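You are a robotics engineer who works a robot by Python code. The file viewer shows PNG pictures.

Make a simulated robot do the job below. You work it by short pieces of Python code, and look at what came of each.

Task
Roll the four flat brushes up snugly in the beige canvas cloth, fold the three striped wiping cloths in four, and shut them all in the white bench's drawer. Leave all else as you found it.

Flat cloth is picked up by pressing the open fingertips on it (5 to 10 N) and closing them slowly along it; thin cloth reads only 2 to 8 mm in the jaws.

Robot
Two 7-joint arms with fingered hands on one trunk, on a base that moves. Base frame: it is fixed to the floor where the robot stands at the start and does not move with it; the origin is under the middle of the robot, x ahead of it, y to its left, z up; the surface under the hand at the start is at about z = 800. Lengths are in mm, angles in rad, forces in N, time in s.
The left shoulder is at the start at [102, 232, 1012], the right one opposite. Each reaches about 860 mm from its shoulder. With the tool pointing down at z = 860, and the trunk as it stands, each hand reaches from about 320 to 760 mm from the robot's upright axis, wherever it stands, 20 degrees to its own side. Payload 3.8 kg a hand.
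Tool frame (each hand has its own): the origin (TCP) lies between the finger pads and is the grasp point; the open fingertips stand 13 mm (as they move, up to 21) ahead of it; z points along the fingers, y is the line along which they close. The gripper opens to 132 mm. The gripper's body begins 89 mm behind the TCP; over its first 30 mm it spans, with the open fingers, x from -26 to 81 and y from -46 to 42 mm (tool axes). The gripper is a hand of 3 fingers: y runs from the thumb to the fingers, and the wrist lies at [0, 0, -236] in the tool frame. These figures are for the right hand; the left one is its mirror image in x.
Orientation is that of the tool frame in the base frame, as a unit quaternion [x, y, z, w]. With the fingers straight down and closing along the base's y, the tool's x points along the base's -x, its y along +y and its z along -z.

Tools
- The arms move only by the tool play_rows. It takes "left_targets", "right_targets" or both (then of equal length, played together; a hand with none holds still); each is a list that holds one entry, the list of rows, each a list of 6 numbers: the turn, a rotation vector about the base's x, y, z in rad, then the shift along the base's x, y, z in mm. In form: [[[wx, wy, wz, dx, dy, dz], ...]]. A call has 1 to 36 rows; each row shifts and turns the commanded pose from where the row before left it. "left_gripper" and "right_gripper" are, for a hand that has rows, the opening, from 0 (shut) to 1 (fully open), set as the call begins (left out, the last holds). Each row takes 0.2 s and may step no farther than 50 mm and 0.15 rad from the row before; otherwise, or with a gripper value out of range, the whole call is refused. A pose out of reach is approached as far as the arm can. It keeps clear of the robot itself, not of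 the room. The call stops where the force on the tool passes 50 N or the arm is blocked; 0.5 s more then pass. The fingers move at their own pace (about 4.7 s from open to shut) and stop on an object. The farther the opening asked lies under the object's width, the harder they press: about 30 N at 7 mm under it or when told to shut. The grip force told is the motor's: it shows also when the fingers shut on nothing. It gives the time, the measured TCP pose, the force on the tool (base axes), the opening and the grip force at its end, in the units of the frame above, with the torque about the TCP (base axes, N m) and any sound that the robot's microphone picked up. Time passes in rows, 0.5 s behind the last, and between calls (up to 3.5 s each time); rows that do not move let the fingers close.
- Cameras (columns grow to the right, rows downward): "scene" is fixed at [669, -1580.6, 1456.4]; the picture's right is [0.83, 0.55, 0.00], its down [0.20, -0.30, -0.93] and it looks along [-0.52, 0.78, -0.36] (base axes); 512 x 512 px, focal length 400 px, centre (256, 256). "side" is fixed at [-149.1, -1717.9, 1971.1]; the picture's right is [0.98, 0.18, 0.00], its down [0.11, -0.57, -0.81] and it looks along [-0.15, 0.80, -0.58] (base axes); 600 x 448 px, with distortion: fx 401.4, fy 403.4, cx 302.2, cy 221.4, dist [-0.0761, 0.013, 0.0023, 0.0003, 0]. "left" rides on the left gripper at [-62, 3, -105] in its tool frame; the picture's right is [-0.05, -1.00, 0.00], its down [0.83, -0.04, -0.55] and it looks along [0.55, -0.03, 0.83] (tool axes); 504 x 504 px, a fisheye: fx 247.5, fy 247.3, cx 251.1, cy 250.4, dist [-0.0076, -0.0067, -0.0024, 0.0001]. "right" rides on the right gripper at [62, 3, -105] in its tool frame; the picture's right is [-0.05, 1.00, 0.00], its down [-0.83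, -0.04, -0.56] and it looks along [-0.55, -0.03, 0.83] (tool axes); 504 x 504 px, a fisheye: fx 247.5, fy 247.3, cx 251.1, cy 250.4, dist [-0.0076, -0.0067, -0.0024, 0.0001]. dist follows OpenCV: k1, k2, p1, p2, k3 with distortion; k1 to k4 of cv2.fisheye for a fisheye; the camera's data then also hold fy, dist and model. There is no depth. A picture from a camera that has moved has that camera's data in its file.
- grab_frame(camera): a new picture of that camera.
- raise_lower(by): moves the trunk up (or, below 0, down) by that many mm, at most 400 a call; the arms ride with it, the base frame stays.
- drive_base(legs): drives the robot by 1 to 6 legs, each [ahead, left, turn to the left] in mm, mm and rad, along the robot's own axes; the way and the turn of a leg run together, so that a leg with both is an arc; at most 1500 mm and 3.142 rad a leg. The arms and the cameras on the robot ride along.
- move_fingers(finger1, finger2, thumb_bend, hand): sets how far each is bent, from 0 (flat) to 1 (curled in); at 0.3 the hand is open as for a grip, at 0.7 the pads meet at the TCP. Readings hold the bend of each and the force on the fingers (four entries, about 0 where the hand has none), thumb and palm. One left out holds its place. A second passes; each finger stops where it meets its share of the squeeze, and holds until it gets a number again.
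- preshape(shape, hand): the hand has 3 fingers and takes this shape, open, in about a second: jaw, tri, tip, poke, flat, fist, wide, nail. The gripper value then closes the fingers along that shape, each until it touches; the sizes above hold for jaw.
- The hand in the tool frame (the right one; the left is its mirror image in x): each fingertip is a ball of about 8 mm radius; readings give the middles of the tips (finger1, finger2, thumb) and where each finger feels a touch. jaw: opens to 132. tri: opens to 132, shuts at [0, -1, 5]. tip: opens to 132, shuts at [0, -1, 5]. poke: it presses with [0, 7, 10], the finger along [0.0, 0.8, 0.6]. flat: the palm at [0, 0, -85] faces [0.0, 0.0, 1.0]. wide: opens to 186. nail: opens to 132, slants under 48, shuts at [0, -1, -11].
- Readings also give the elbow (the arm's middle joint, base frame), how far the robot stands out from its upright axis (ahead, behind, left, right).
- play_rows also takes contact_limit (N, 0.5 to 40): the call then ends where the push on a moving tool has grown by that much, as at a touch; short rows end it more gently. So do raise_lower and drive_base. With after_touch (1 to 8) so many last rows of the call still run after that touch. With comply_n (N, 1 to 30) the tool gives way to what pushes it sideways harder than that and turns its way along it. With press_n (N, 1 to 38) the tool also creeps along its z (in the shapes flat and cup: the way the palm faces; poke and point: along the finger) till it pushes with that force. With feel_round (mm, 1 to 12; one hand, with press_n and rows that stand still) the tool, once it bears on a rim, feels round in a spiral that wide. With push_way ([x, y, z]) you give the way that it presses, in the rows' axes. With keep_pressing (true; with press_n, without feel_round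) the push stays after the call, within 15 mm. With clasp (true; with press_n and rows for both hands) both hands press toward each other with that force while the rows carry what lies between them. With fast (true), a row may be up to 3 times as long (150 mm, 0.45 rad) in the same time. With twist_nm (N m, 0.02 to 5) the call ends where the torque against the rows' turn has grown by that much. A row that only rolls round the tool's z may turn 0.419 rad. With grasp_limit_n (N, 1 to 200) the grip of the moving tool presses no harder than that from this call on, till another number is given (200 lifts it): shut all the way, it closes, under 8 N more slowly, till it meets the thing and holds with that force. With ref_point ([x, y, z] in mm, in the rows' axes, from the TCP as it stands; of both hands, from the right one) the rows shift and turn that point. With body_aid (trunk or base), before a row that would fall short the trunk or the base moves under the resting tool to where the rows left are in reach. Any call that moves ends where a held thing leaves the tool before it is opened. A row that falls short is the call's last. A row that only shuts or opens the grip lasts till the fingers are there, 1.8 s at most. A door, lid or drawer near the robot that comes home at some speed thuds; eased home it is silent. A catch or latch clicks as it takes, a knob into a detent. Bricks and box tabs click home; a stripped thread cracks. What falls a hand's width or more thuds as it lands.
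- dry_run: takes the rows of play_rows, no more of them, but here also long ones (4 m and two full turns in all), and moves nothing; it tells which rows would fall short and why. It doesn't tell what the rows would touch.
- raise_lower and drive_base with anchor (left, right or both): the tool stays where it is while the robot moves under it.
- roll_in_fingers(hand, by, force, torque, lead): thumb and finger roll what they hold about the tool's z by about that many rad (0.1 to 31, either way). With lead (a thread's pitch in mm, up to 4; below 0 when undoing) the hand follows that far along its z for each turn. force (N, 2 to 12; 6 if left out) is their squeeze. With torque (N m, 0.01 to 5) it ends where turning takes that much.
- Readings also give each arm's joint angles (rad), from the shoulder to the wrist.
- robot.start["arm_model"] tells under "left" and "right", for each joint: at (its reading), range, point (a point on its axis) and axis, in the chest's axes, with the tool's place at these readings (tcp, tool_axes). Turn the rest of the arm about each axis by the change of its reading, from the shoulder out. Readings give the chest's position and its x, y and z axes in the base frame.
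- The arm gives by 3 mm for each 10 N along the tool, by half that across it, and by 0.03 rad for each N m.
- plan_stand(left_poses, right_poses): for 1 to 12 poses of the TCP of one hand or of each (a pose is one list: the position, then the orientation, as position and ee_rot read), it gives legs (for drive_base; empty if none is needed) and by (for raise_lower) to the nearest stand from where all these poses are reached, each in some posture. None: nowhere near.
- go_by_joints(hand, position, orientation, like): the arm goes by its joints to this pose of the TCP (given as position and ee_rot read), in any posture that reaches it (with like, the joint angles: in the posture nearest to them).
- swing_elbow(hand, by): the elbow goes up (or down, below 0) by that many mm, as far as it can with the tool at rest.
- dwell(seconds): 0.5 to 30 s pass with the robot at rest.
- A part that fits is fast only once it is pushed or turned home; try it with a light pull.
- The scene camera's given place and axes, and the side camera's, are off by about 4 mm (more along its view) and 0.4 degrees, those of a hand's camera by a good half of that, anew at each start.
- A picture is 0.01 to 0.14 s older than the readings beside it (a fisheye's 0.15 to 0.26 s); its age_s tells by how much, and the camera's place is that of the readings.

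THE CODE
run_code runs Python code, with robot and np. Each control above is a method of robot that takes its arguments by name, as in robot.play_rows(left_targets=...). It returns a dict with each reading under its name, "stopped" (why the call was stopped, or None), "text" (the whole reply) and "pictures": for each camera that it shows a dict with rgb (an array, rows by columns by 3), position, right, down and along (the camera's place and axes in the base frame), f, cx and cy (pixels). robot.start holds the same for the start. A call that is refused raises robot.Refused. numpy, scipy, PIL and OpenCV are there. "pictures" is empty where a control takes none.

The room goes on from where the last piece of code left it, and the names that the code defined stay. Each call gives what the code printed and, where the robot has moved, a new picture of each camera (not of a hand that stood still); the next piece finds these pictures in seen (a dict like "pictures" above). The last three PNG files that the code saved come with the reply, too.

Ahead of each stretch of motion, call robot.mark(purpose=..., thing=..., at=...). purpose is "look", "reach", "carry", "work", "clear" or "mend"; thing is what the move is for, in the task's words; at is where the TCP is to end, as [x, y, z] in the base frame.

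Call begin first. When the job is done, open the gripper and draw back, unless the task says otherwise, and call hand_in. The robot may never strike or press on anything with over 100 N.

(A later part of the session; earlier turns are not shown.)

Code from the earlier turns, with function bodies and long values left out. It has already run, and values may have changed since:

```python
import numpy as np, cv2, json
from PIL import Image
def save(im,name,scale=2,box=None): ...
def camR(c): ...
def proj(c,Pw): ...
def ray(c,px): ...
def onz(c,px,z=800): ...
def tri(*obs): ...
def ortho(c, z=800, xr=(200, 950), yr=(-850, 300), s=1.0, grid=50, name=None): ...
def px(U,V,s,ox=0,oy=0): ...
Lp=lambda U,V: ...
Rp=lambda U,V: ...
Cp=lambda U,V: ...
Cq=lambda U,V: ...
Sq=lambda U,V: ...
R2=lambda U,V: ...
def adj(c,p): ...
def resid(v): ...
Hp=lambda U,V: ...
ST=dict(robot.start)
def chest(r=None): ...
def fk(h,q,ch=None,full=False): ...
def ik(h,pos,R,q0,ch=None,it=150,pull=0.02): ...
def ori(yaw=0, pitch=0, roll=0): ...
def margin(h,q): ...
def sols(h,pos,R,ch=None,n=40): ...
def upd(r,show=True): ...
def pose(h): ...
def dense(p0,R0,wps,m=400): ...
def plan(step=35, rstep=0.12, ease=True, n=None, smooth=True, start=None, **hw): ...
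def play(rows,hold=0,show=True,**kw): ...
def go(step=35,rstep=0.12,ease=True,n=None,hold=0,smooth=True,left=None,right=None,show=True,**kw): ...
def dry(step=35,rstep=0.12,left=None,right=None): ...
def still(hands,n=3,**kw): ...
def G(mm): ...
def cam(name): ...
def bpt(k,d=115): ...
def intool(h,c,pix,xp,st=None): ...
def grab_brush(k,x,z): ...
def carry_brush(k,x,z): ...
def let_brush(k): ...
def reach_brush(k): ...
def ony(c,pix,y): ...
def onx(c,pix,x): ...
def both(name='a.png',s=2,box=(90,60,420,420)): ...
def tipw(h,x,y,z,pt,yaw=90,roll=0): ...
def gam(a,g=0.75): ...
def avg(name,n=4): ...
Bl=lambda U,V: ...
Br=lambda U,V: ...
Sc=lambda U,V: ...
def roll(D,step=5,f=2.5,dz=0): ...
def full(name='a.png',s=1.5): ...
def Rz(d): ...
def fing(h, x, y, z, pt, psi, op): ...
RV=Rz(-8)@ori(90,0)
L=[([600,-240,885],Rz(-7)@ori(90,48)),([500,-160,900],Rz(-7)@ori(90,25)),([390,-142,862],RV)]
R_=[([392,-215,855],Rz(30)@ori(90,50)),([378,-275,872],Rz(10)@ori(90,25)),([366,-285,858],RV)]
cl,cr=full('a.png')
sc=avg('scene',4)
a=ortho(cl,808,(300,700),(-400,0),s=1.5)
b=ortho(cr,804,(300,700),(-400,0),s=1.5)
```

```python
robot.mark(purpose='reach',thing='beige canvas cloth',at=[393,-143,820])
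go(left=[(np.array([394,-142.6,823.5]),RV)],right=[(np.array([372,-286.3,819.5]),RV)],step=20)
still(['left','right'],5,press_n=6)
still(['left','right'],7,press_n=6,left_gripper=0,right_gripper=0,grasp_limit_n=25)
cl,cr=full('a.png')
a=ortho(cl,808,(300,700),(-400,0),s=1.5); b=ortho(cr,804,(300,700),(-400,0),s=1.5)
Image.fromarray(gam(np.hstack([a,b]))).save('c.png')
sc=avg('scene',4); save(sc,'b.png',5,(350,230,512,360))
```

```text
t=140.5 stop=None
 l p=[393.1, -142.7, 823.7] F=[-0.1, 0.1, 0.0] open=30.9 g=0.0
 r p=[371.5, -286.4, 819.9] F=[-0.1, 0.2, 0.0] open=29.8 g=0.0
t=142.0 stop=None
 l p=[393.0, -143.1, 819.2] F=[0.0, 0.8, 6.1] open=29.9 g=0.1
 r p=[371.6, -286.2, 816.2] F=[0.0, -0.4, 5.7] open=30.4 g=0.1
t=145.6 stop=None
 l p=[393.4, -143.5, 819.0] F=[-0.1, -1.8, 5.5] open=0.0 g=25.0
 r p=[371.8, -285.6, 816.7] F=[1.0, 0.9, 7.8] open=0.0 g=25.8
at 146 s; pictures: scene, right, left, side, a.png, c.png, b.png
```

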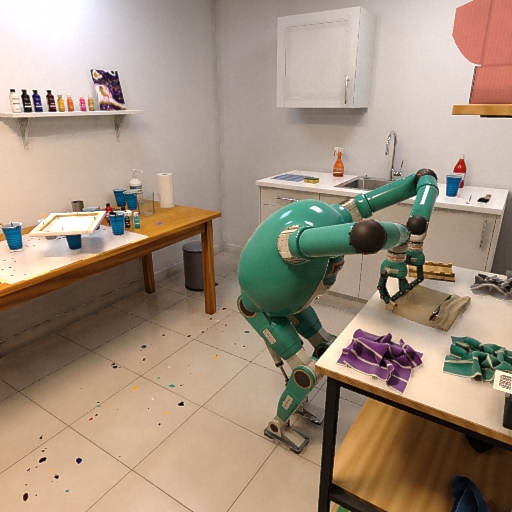

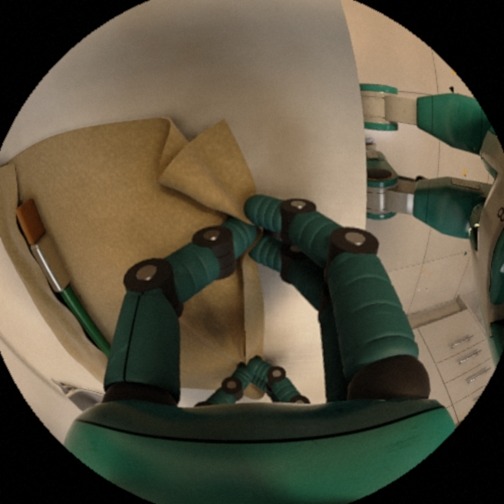

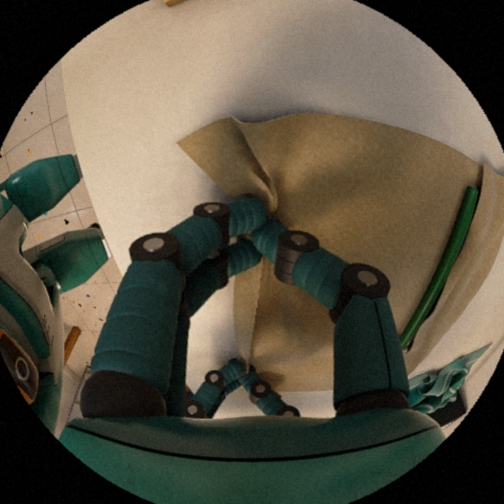

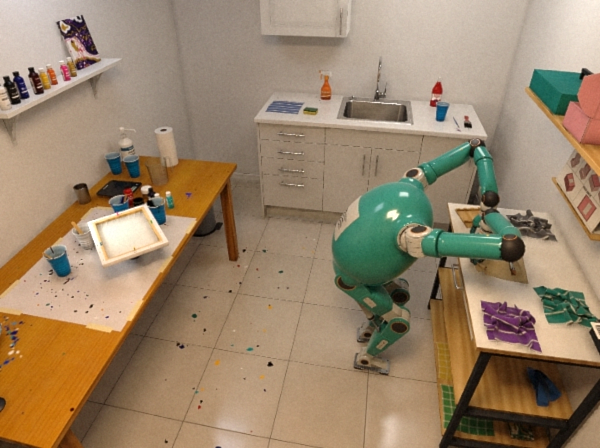

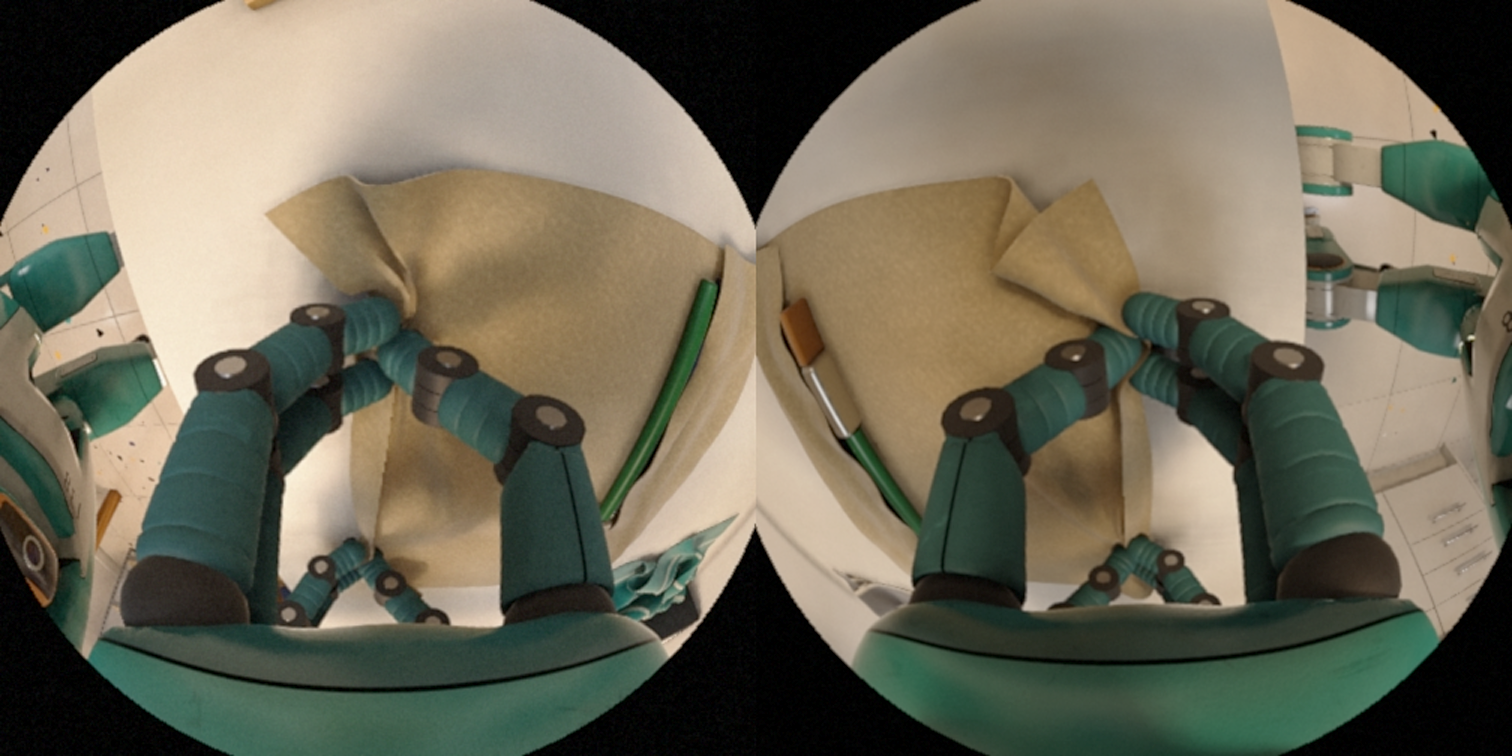

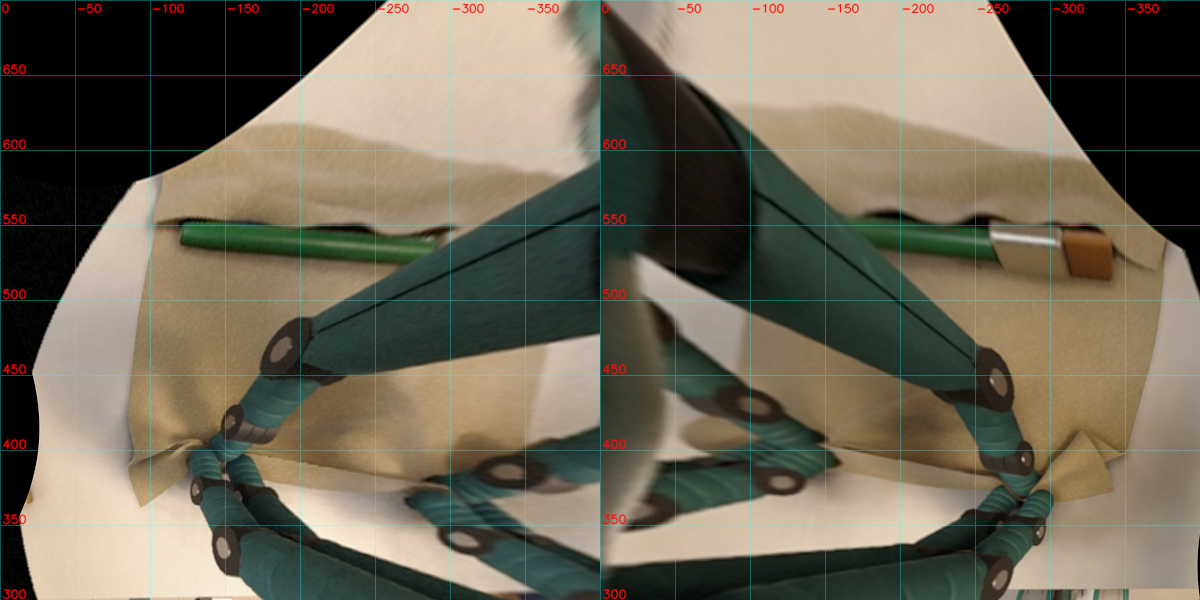

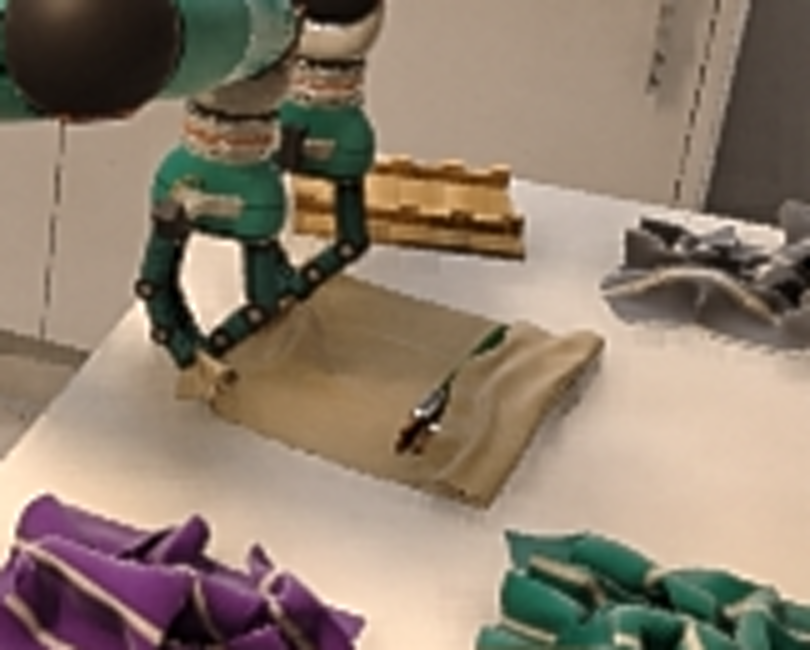

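```python
u=np.array([np.cos(np.radians(8)),-np.sin(np.radians(8)),0])
p0={h:pose(h)[0].copy() for h in('left','right')}
def arcw(h,pts): return [(p0[h]+u*s+np.array([0,0,hh]),Rz(-8)@ori(90,pt)) for s,hh,pt in pts]
A1=[(6,30,0),(22,68,0),(73,114,0),(140,131,2),(205,117,5),(238,92,7)]
A2=[(256,62,9),(266,30,10),(268,8,10)]
dry(left=arcw('left',A1+A2),right=arcw('right',A1+A2),step=25)
robot.mark(purpose='work',thing='beige canvas cloth',at=(p0['left']+u*268+[0,0,8]).round().tolist())
go(left=arcw('left',A1),right=arcw('right',A1),step=25)
cl,cr=full('a.png')
sc=avg('scene',4); save(sc,'b.png',5,(350,230,512,360))
```

```text
18 rows: every row is in reach
left fingertips at the last pose, as now bent (base frame): [[659.0, -168.0, 819.0], [655.0, -191.0, 820.0], [667.0, -181.0, 822.0]]
right fingertips at the last pose, as now bent (base frame): [[632.0, -335.0, 815.0], [635.0, -311.0, 815.0], [643.0, -324.0, 819.0]]
t=149.1 stop=None
 l p=[628.4, -175.7, 908.2] F=[-0.4, -2.6, 0.2] open=0.0 g=25.0
 r p=[607.1, -319.4, 905.5] F=[0.2, 2.7, -0.1] open=0.0 g=25.1
at 153 s; pictures: scene, right, left, side, a.png, b.png
```

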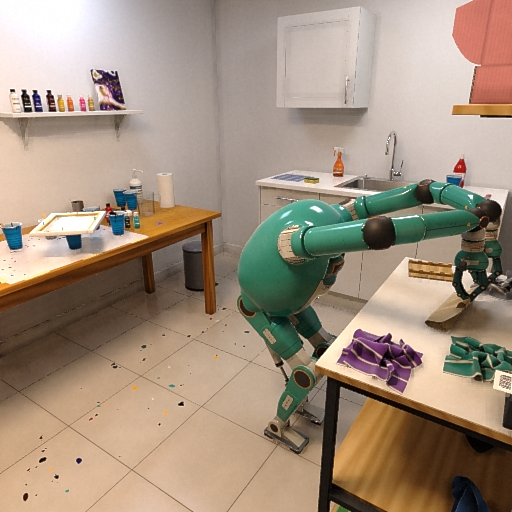

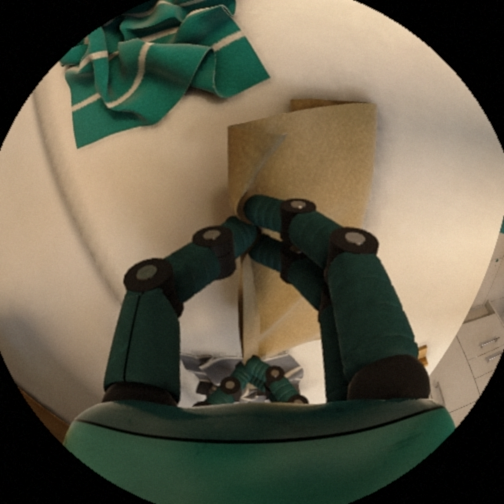

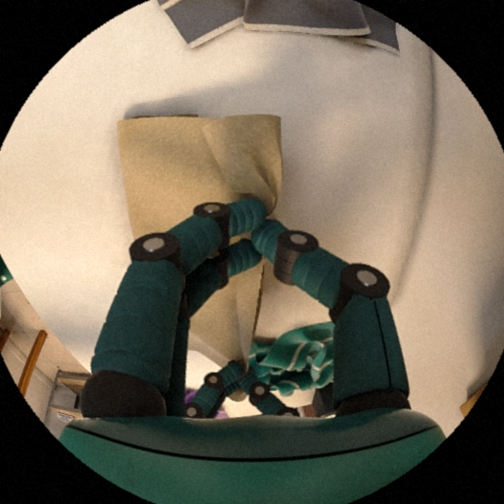

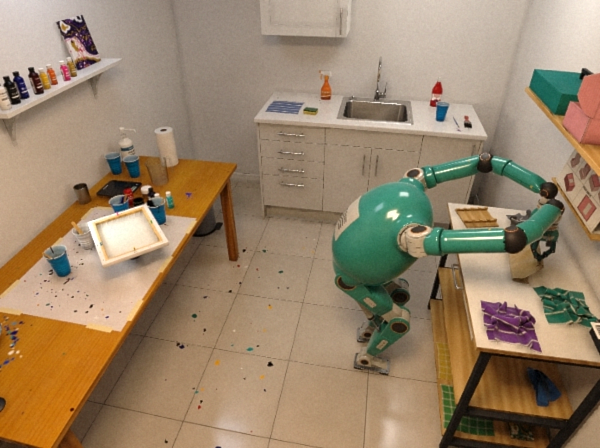

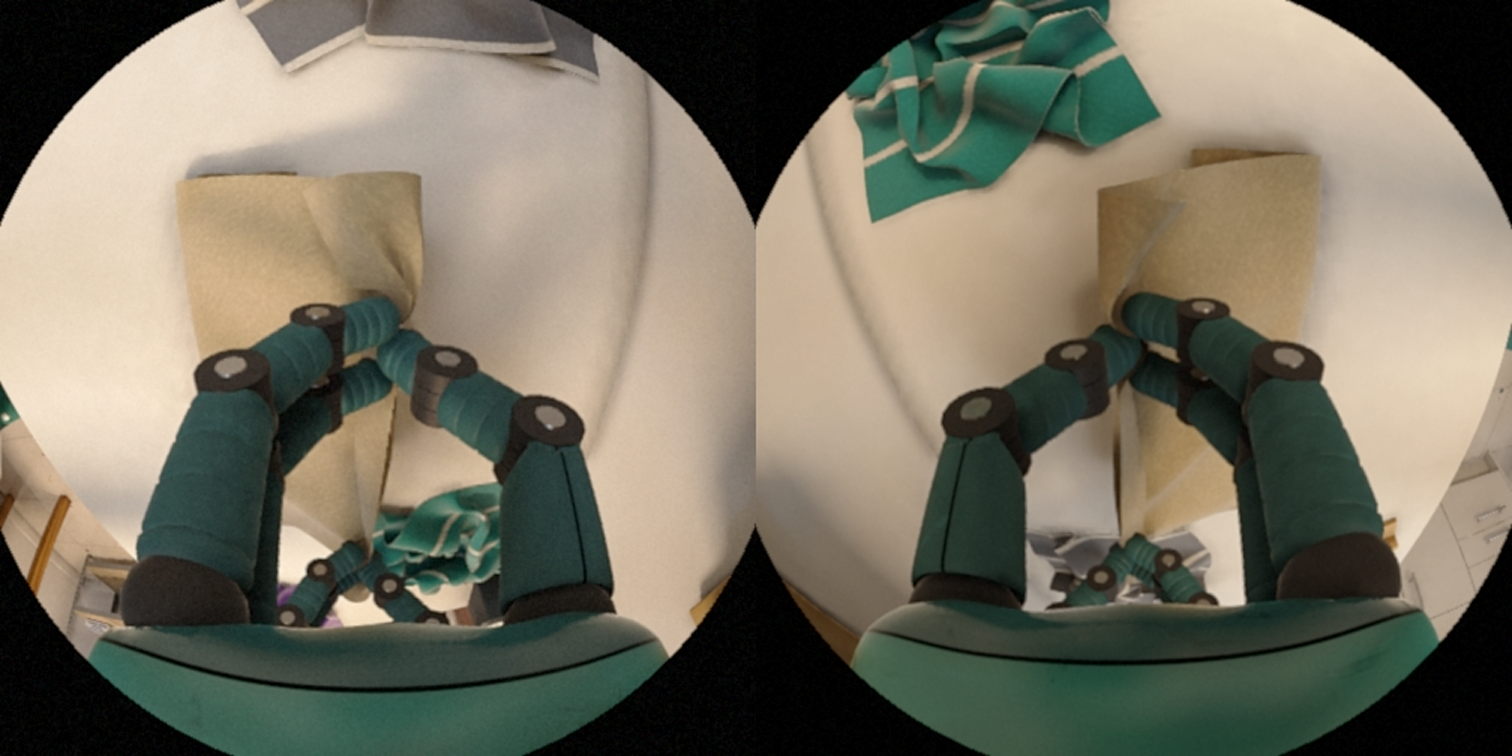

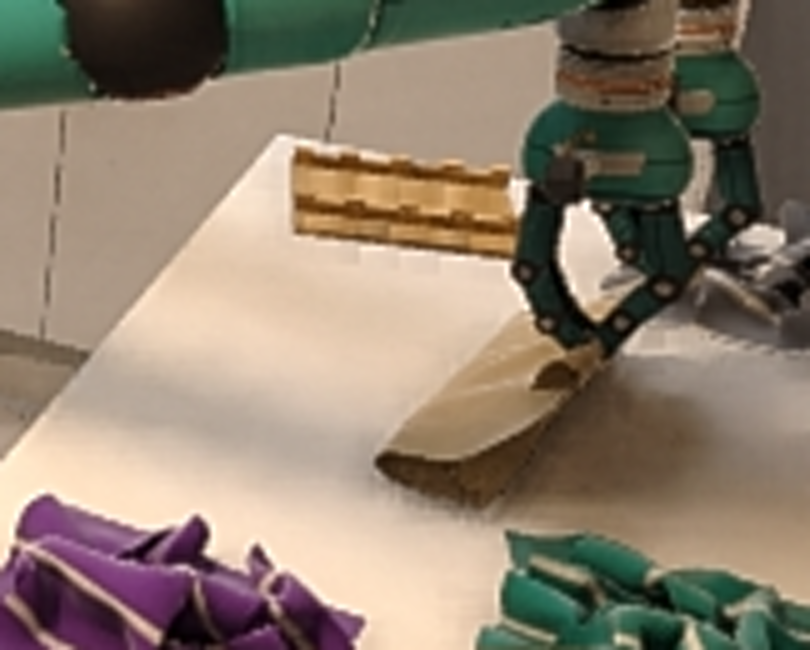

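```python
A2=[(258,62,9),(269,30,10),(272,7,10)]
go(left=arcw('left',A2),right=arcw('right',A2),step=22)
cl,cr=full('a.png')
sc=avg('scene',4); save(sc,'b.png',5,(350,230,512,360))
a=ortho(cl,815,(450,750),(-400,0),s=1.8); b=ortho(cr,811,(450,750),(-400,0),s=1.8)
Image.fromarray(gam(np.hstack([a,b]))).save('c.png')
```

```text
t=154.2 stop=None
 l p=[663.5, -181.0, 825.2] F=[0.0, -1.5, 0.6] open=0.0 g=24.7
 r p=[641.1, -322.6, 824.0] F=[0.1, 1.2, 0.0] open=0.0 g=25.2
at 154 s; pictures: scene, right, left, side, a.png, b.png, c.png
```

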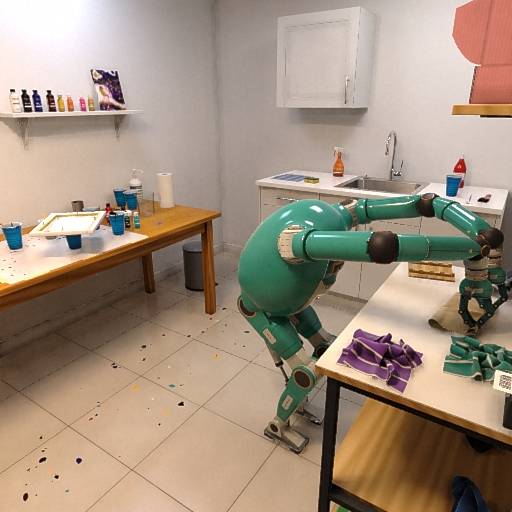

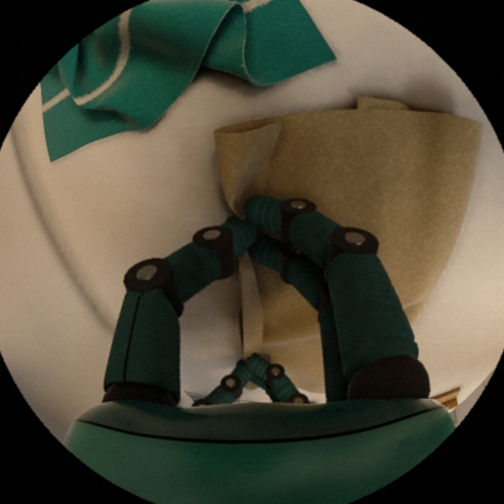

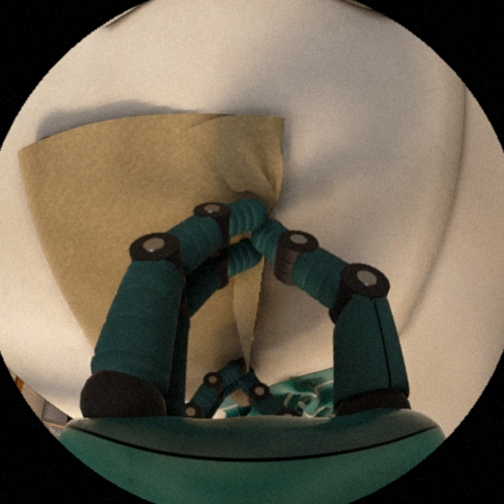

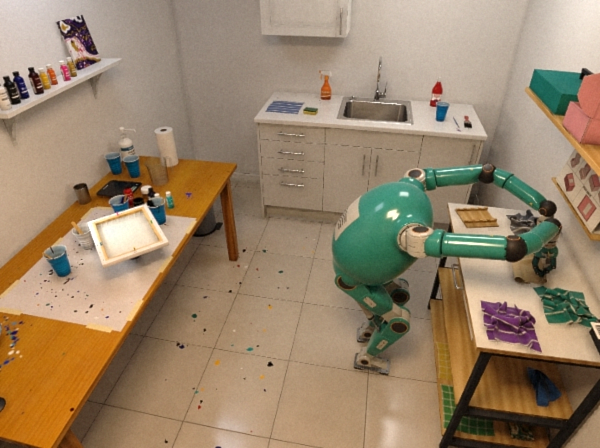

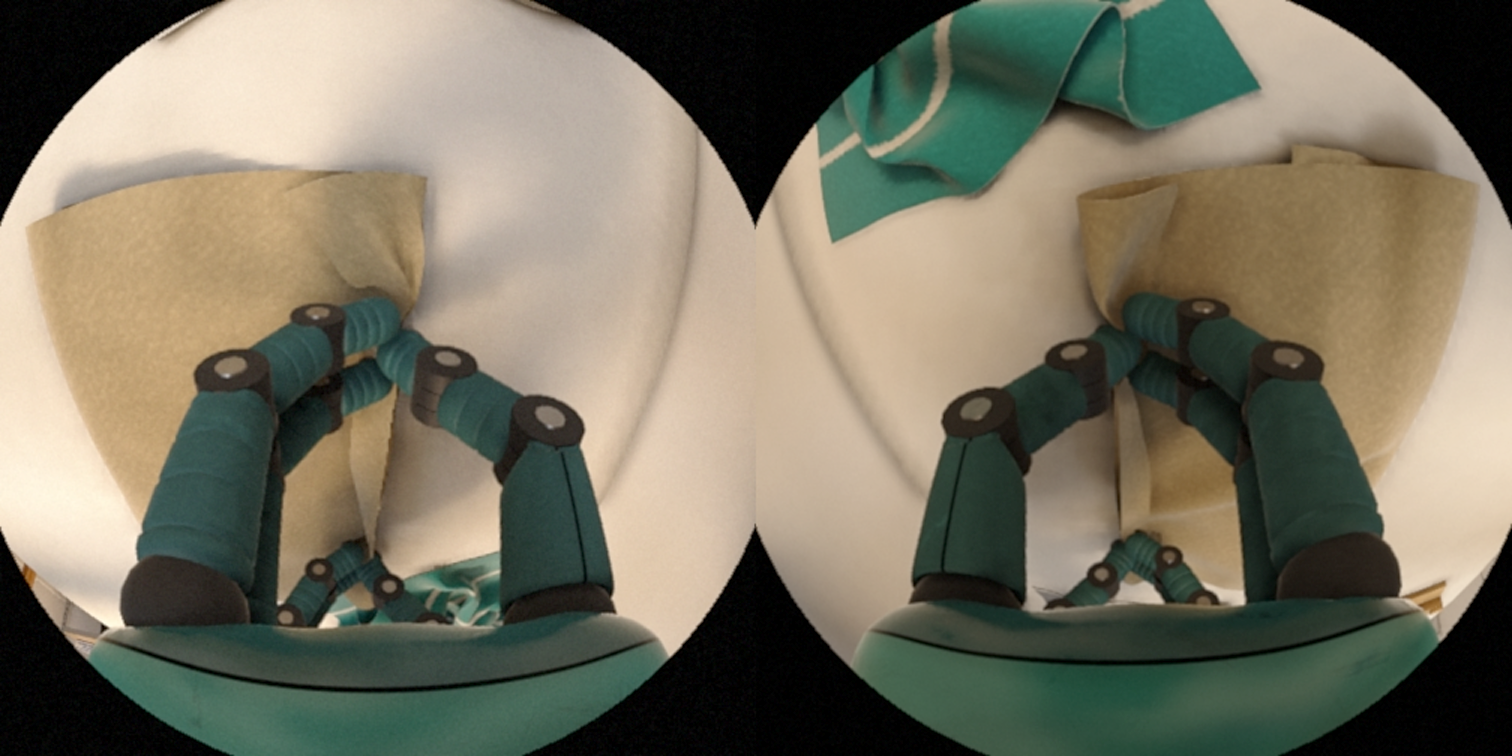

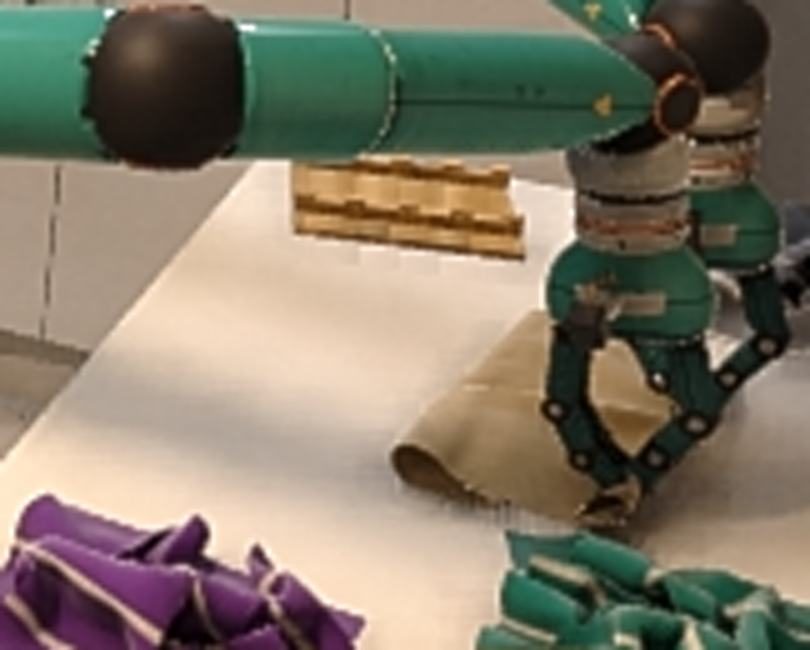

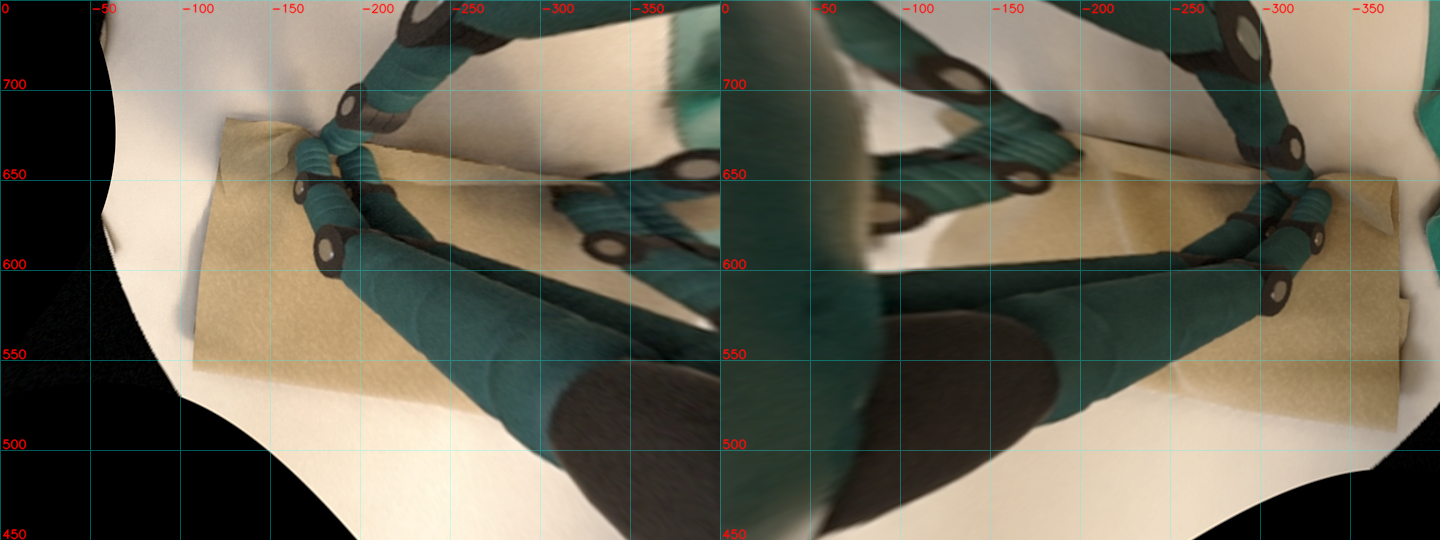

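```python
robot.mark(purpose='clear',thing='beige canvas cloth',at=[690,-184,840])
pl,pr=pose('left')[0],pose('right')[0]
def rel(p): return [(p+u*14+[0,0,1],Rz(-8)@ori(90,13)),(p+u*32+[0,0,5],Rz(-8)@ori(90,16)),(p+u*36+[0,0,22],Rz(-8)@ori(90,16))]
go(left=rel(pl),right=rel(pr),step=9,ease=False,left_gripper=G(40),right_gripper=G(40))
robot.mark(purpose='reach',thing='rolled canvas with the brushes',at=[568,-172,865])
RB=Rz(-7)@ori(90,0)
go(left=[(np.array([660,-180,868]),Rz(-8)@ori(90,10)),(np.array([570,-172,868]),RB)],right=[(np.array([640,-318,864]),Rz(-8)@ori(90,10)),(np.array([555,-303,864]),RB)],step=22,left_gripper=G(88),right_gripper=G(88))
cl,cr=full('a.png')
sc=avg('scene',4); save(sc,'b.png',5,(350,230,512,360))
a=ortho(cl,815,(450,750),(-400,0),s=1.8); b=ortho(cr,811,(450,750),(-400,0),s=1.8)
Image.fromarray(gam(np.hstack([a,b]))).save('c.png')
```

```text
t=155.8 stop=None
 l p=[698.5, -186.6, 848.0] F=[0.0, 0.1, 0.3] open=41.1 g=0.1
 r p=[676.6, -328.2, 845.8] F=[-0.1, 0.4, -0.1] open=40.6 g=0.1
t=157.8 stop=None
 l p=[570.8, -171.5, 868.0] F=[-0.3, -0.4, 0.2] open=85.9 g=0.0
 r p=[554.5, -303.5, 864.2] F=[0.0, 0.4, 0.0] open=86.5 g=0.1
at 158 s; pictures: scene, right, left, side, a.png, b.png, c.png
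```

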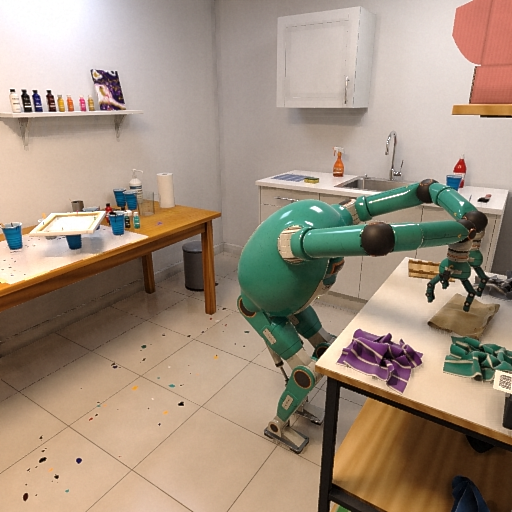

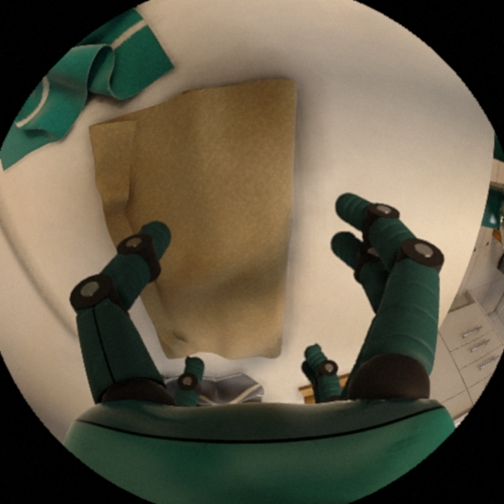

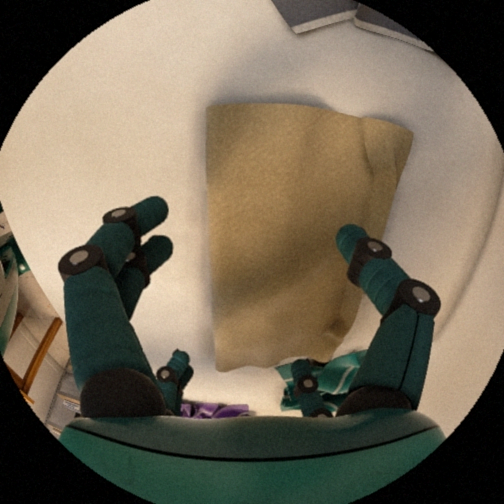

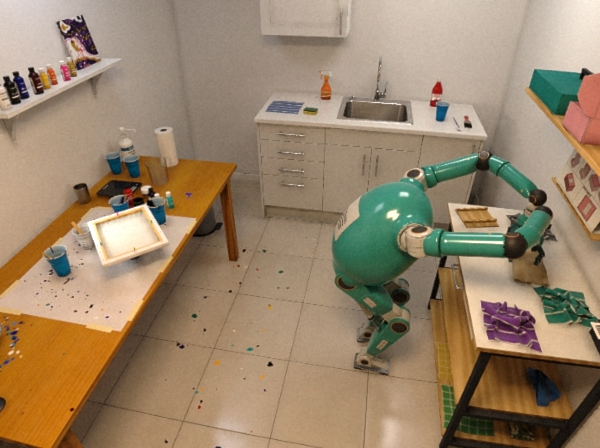

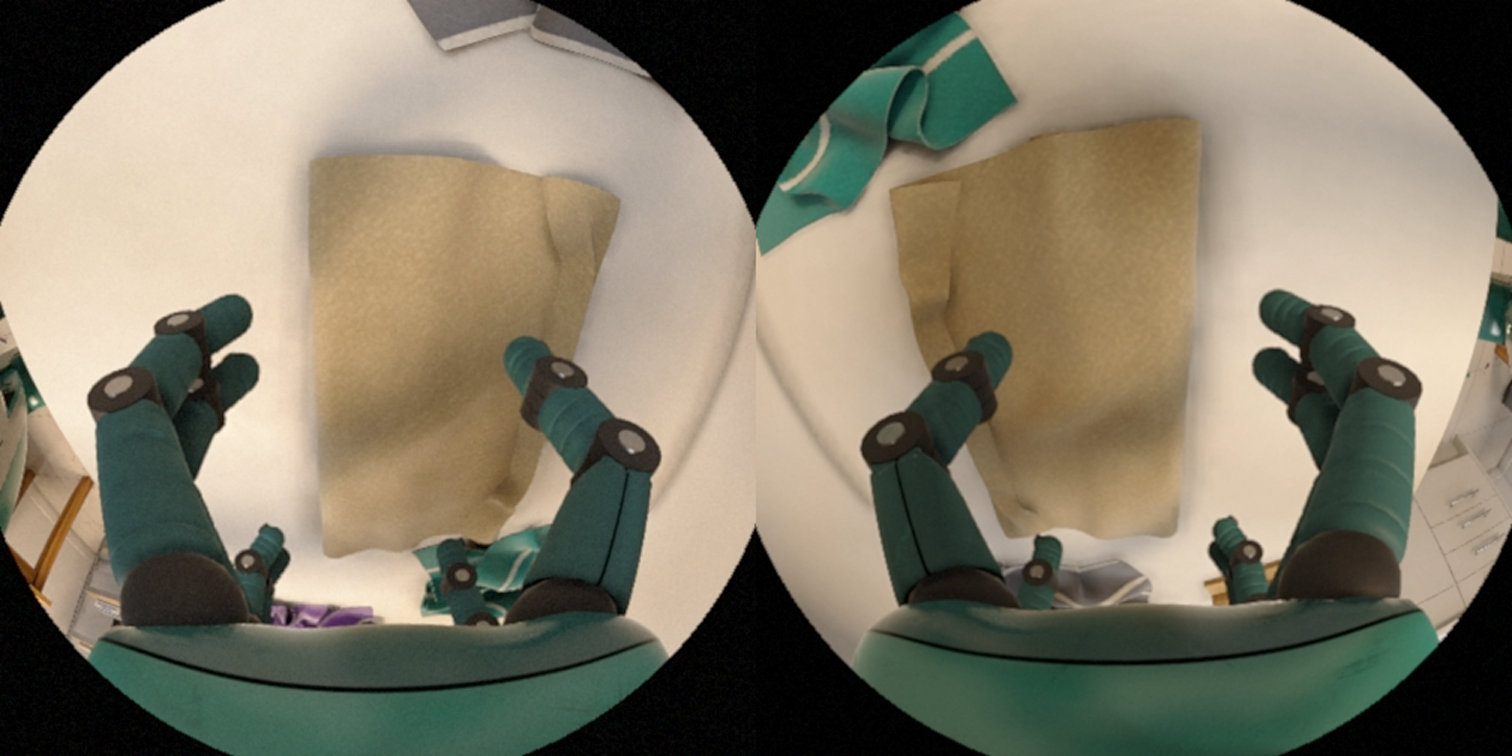

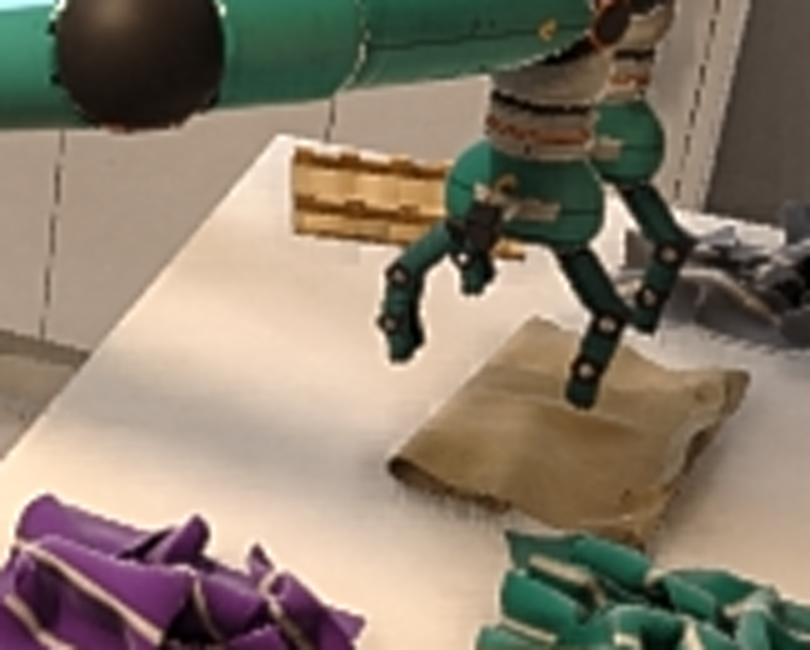

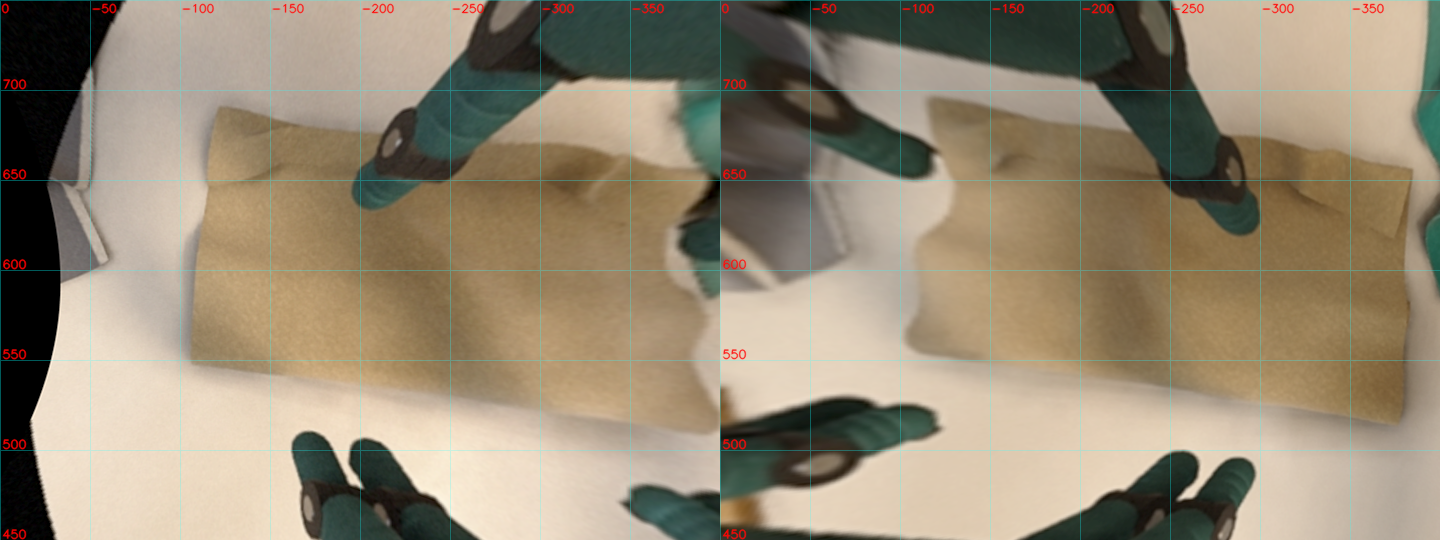

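```python
cl=avg('left',8); cr=avg('right',8)
a=ortho(cl,820,(480,720),(-400,-80),s=2.3); b=ortho(cr,816,(480,720),(-400,-80),s=2.3)
def enh(im,sig=40,k=3.0):
    g=cv2.cvtColor(im,cv2.COLOR_RGB2GRAY).astype(np.float32)
    g=cv2.GaussianBlur(g,(0,0),1.5)
    return np.clip(128+k*(g-cv2.GaussianBlur(g,(0,0),sig)),0,255).astype(np.uint8)
Image.fromarray(np.hstack([enh(a,30,5),enh(b,30,5)])).save('c.png')
sc=avg('scene',8); save(sc,'b.png',10,(420,285,510,345))
for uv in [(390,465),(410,485),(505,505),(500,490),(640,545),(445,490)]:
    p=px(*uv,5,350,230); print(uv, ony(sc,p,-377) if True else None)
```

```text
(390, 465) [ 512.78753047 -377.          814.75884994]
(410, 485) [ 525.97974254 -377.          804.77095407]
(505, 505) [ 579.79135967 -377.          808.49054768]
(500, 490) [ 575.57219685 -377.          817.56890337]
(640, 545) [ 653.36025443 -377.          806.02807933]
(445, 490) [ 545.86387064 -377.          807.7612372 ]
at 158 s; pictures: c.png, b.png
```

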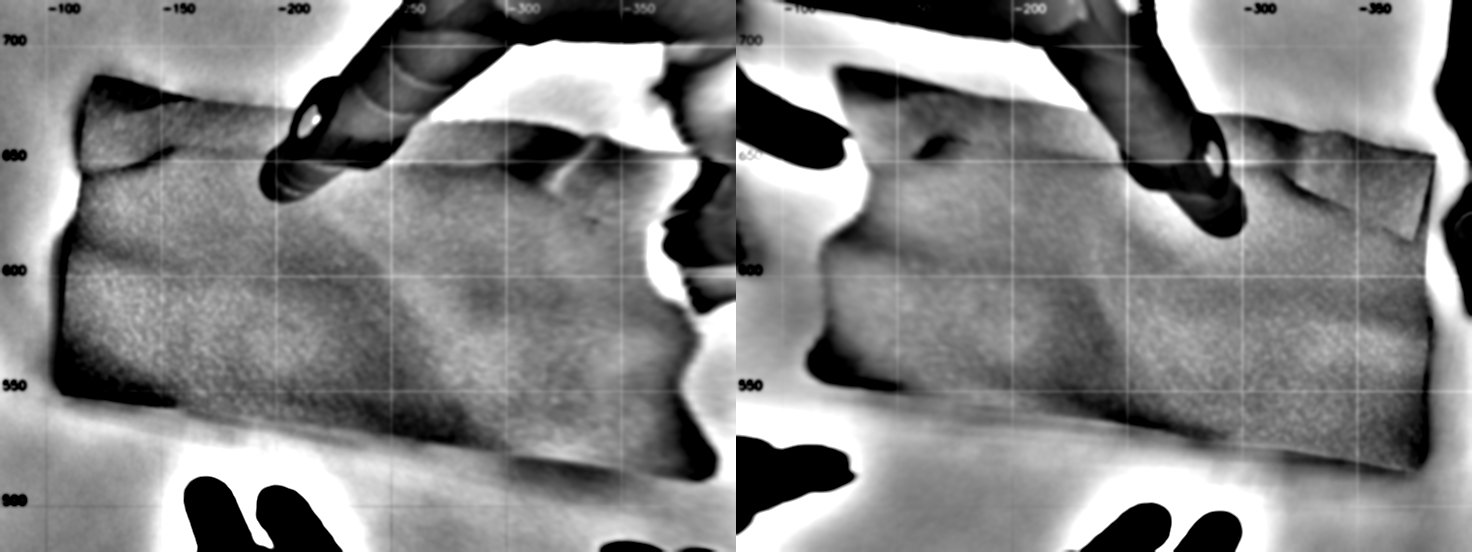

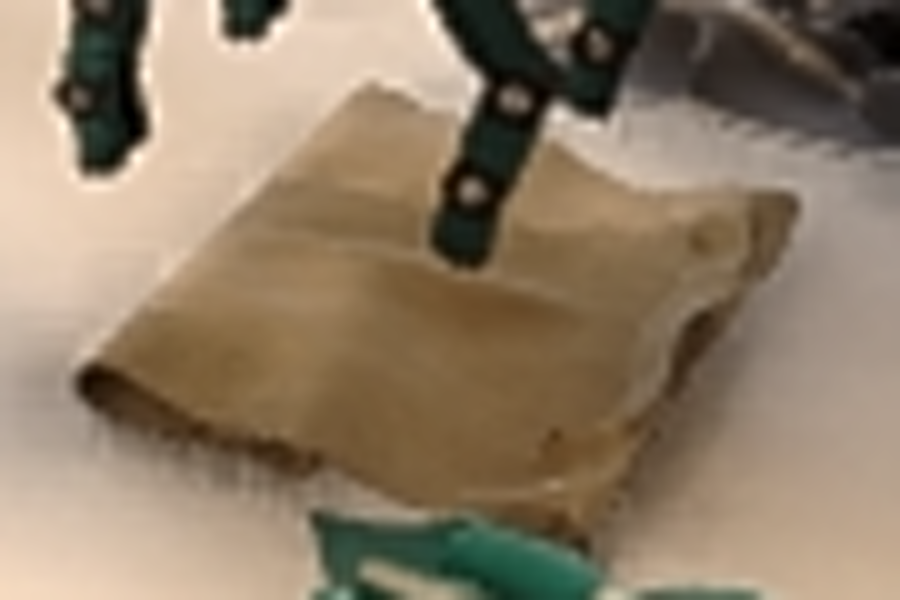

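```python
robot.mark(purpose='reach',thing='rolled canvas with the brushes',at=[574,-172,822])
go(left=[(np.array([574.5,-172,822]),RB)],right=[(np.array([559.5,-303,818]),RB)],step=16,contact_limit=None) if False else go(left=[(np.array([574.5,-172,822]),RB)],right=[(np.array([559.5,-303,818]),RB)],step=16)
still(['left','right'],6,left_gripper=G(34),right_gripper=G(34),grasp_limit_n=10)
print(ST['left_finger forces'],ST['right_finger forces'])
cl,cr=full('a.png')
sc=avg('scene',6); save(sc,'b.png',10,(420,270,510,345))
```

```text
t=159.2 stop=None
 l p=[574.4, -172.4, 821.9] F=[-0.2, 0.0, 0.5] open=85.9 g=0.0
 r p=[559.8, -302.8, 817.7] F=[0.0, 0.2, 0.2] open=86.5 g=0.1
t=162.3 stop=None
 l p=[574.4, -172.6, 825.9] F=[-0.4, 0.2, 6.6] open=40.3 g=5.0
 r p=[560.0, -303.1, 818.6] F=[-0.8, 0.3, 1.5] open=51.3 g=9.9
[0.3, 0.7, 0.0, 0.1, 0.4, 0.0] [0.5, 0.1, 0.1, 0.0, 8.3, 0.0]
at 170 s; pictures: scene, right, left, side, a.png, b.png
```

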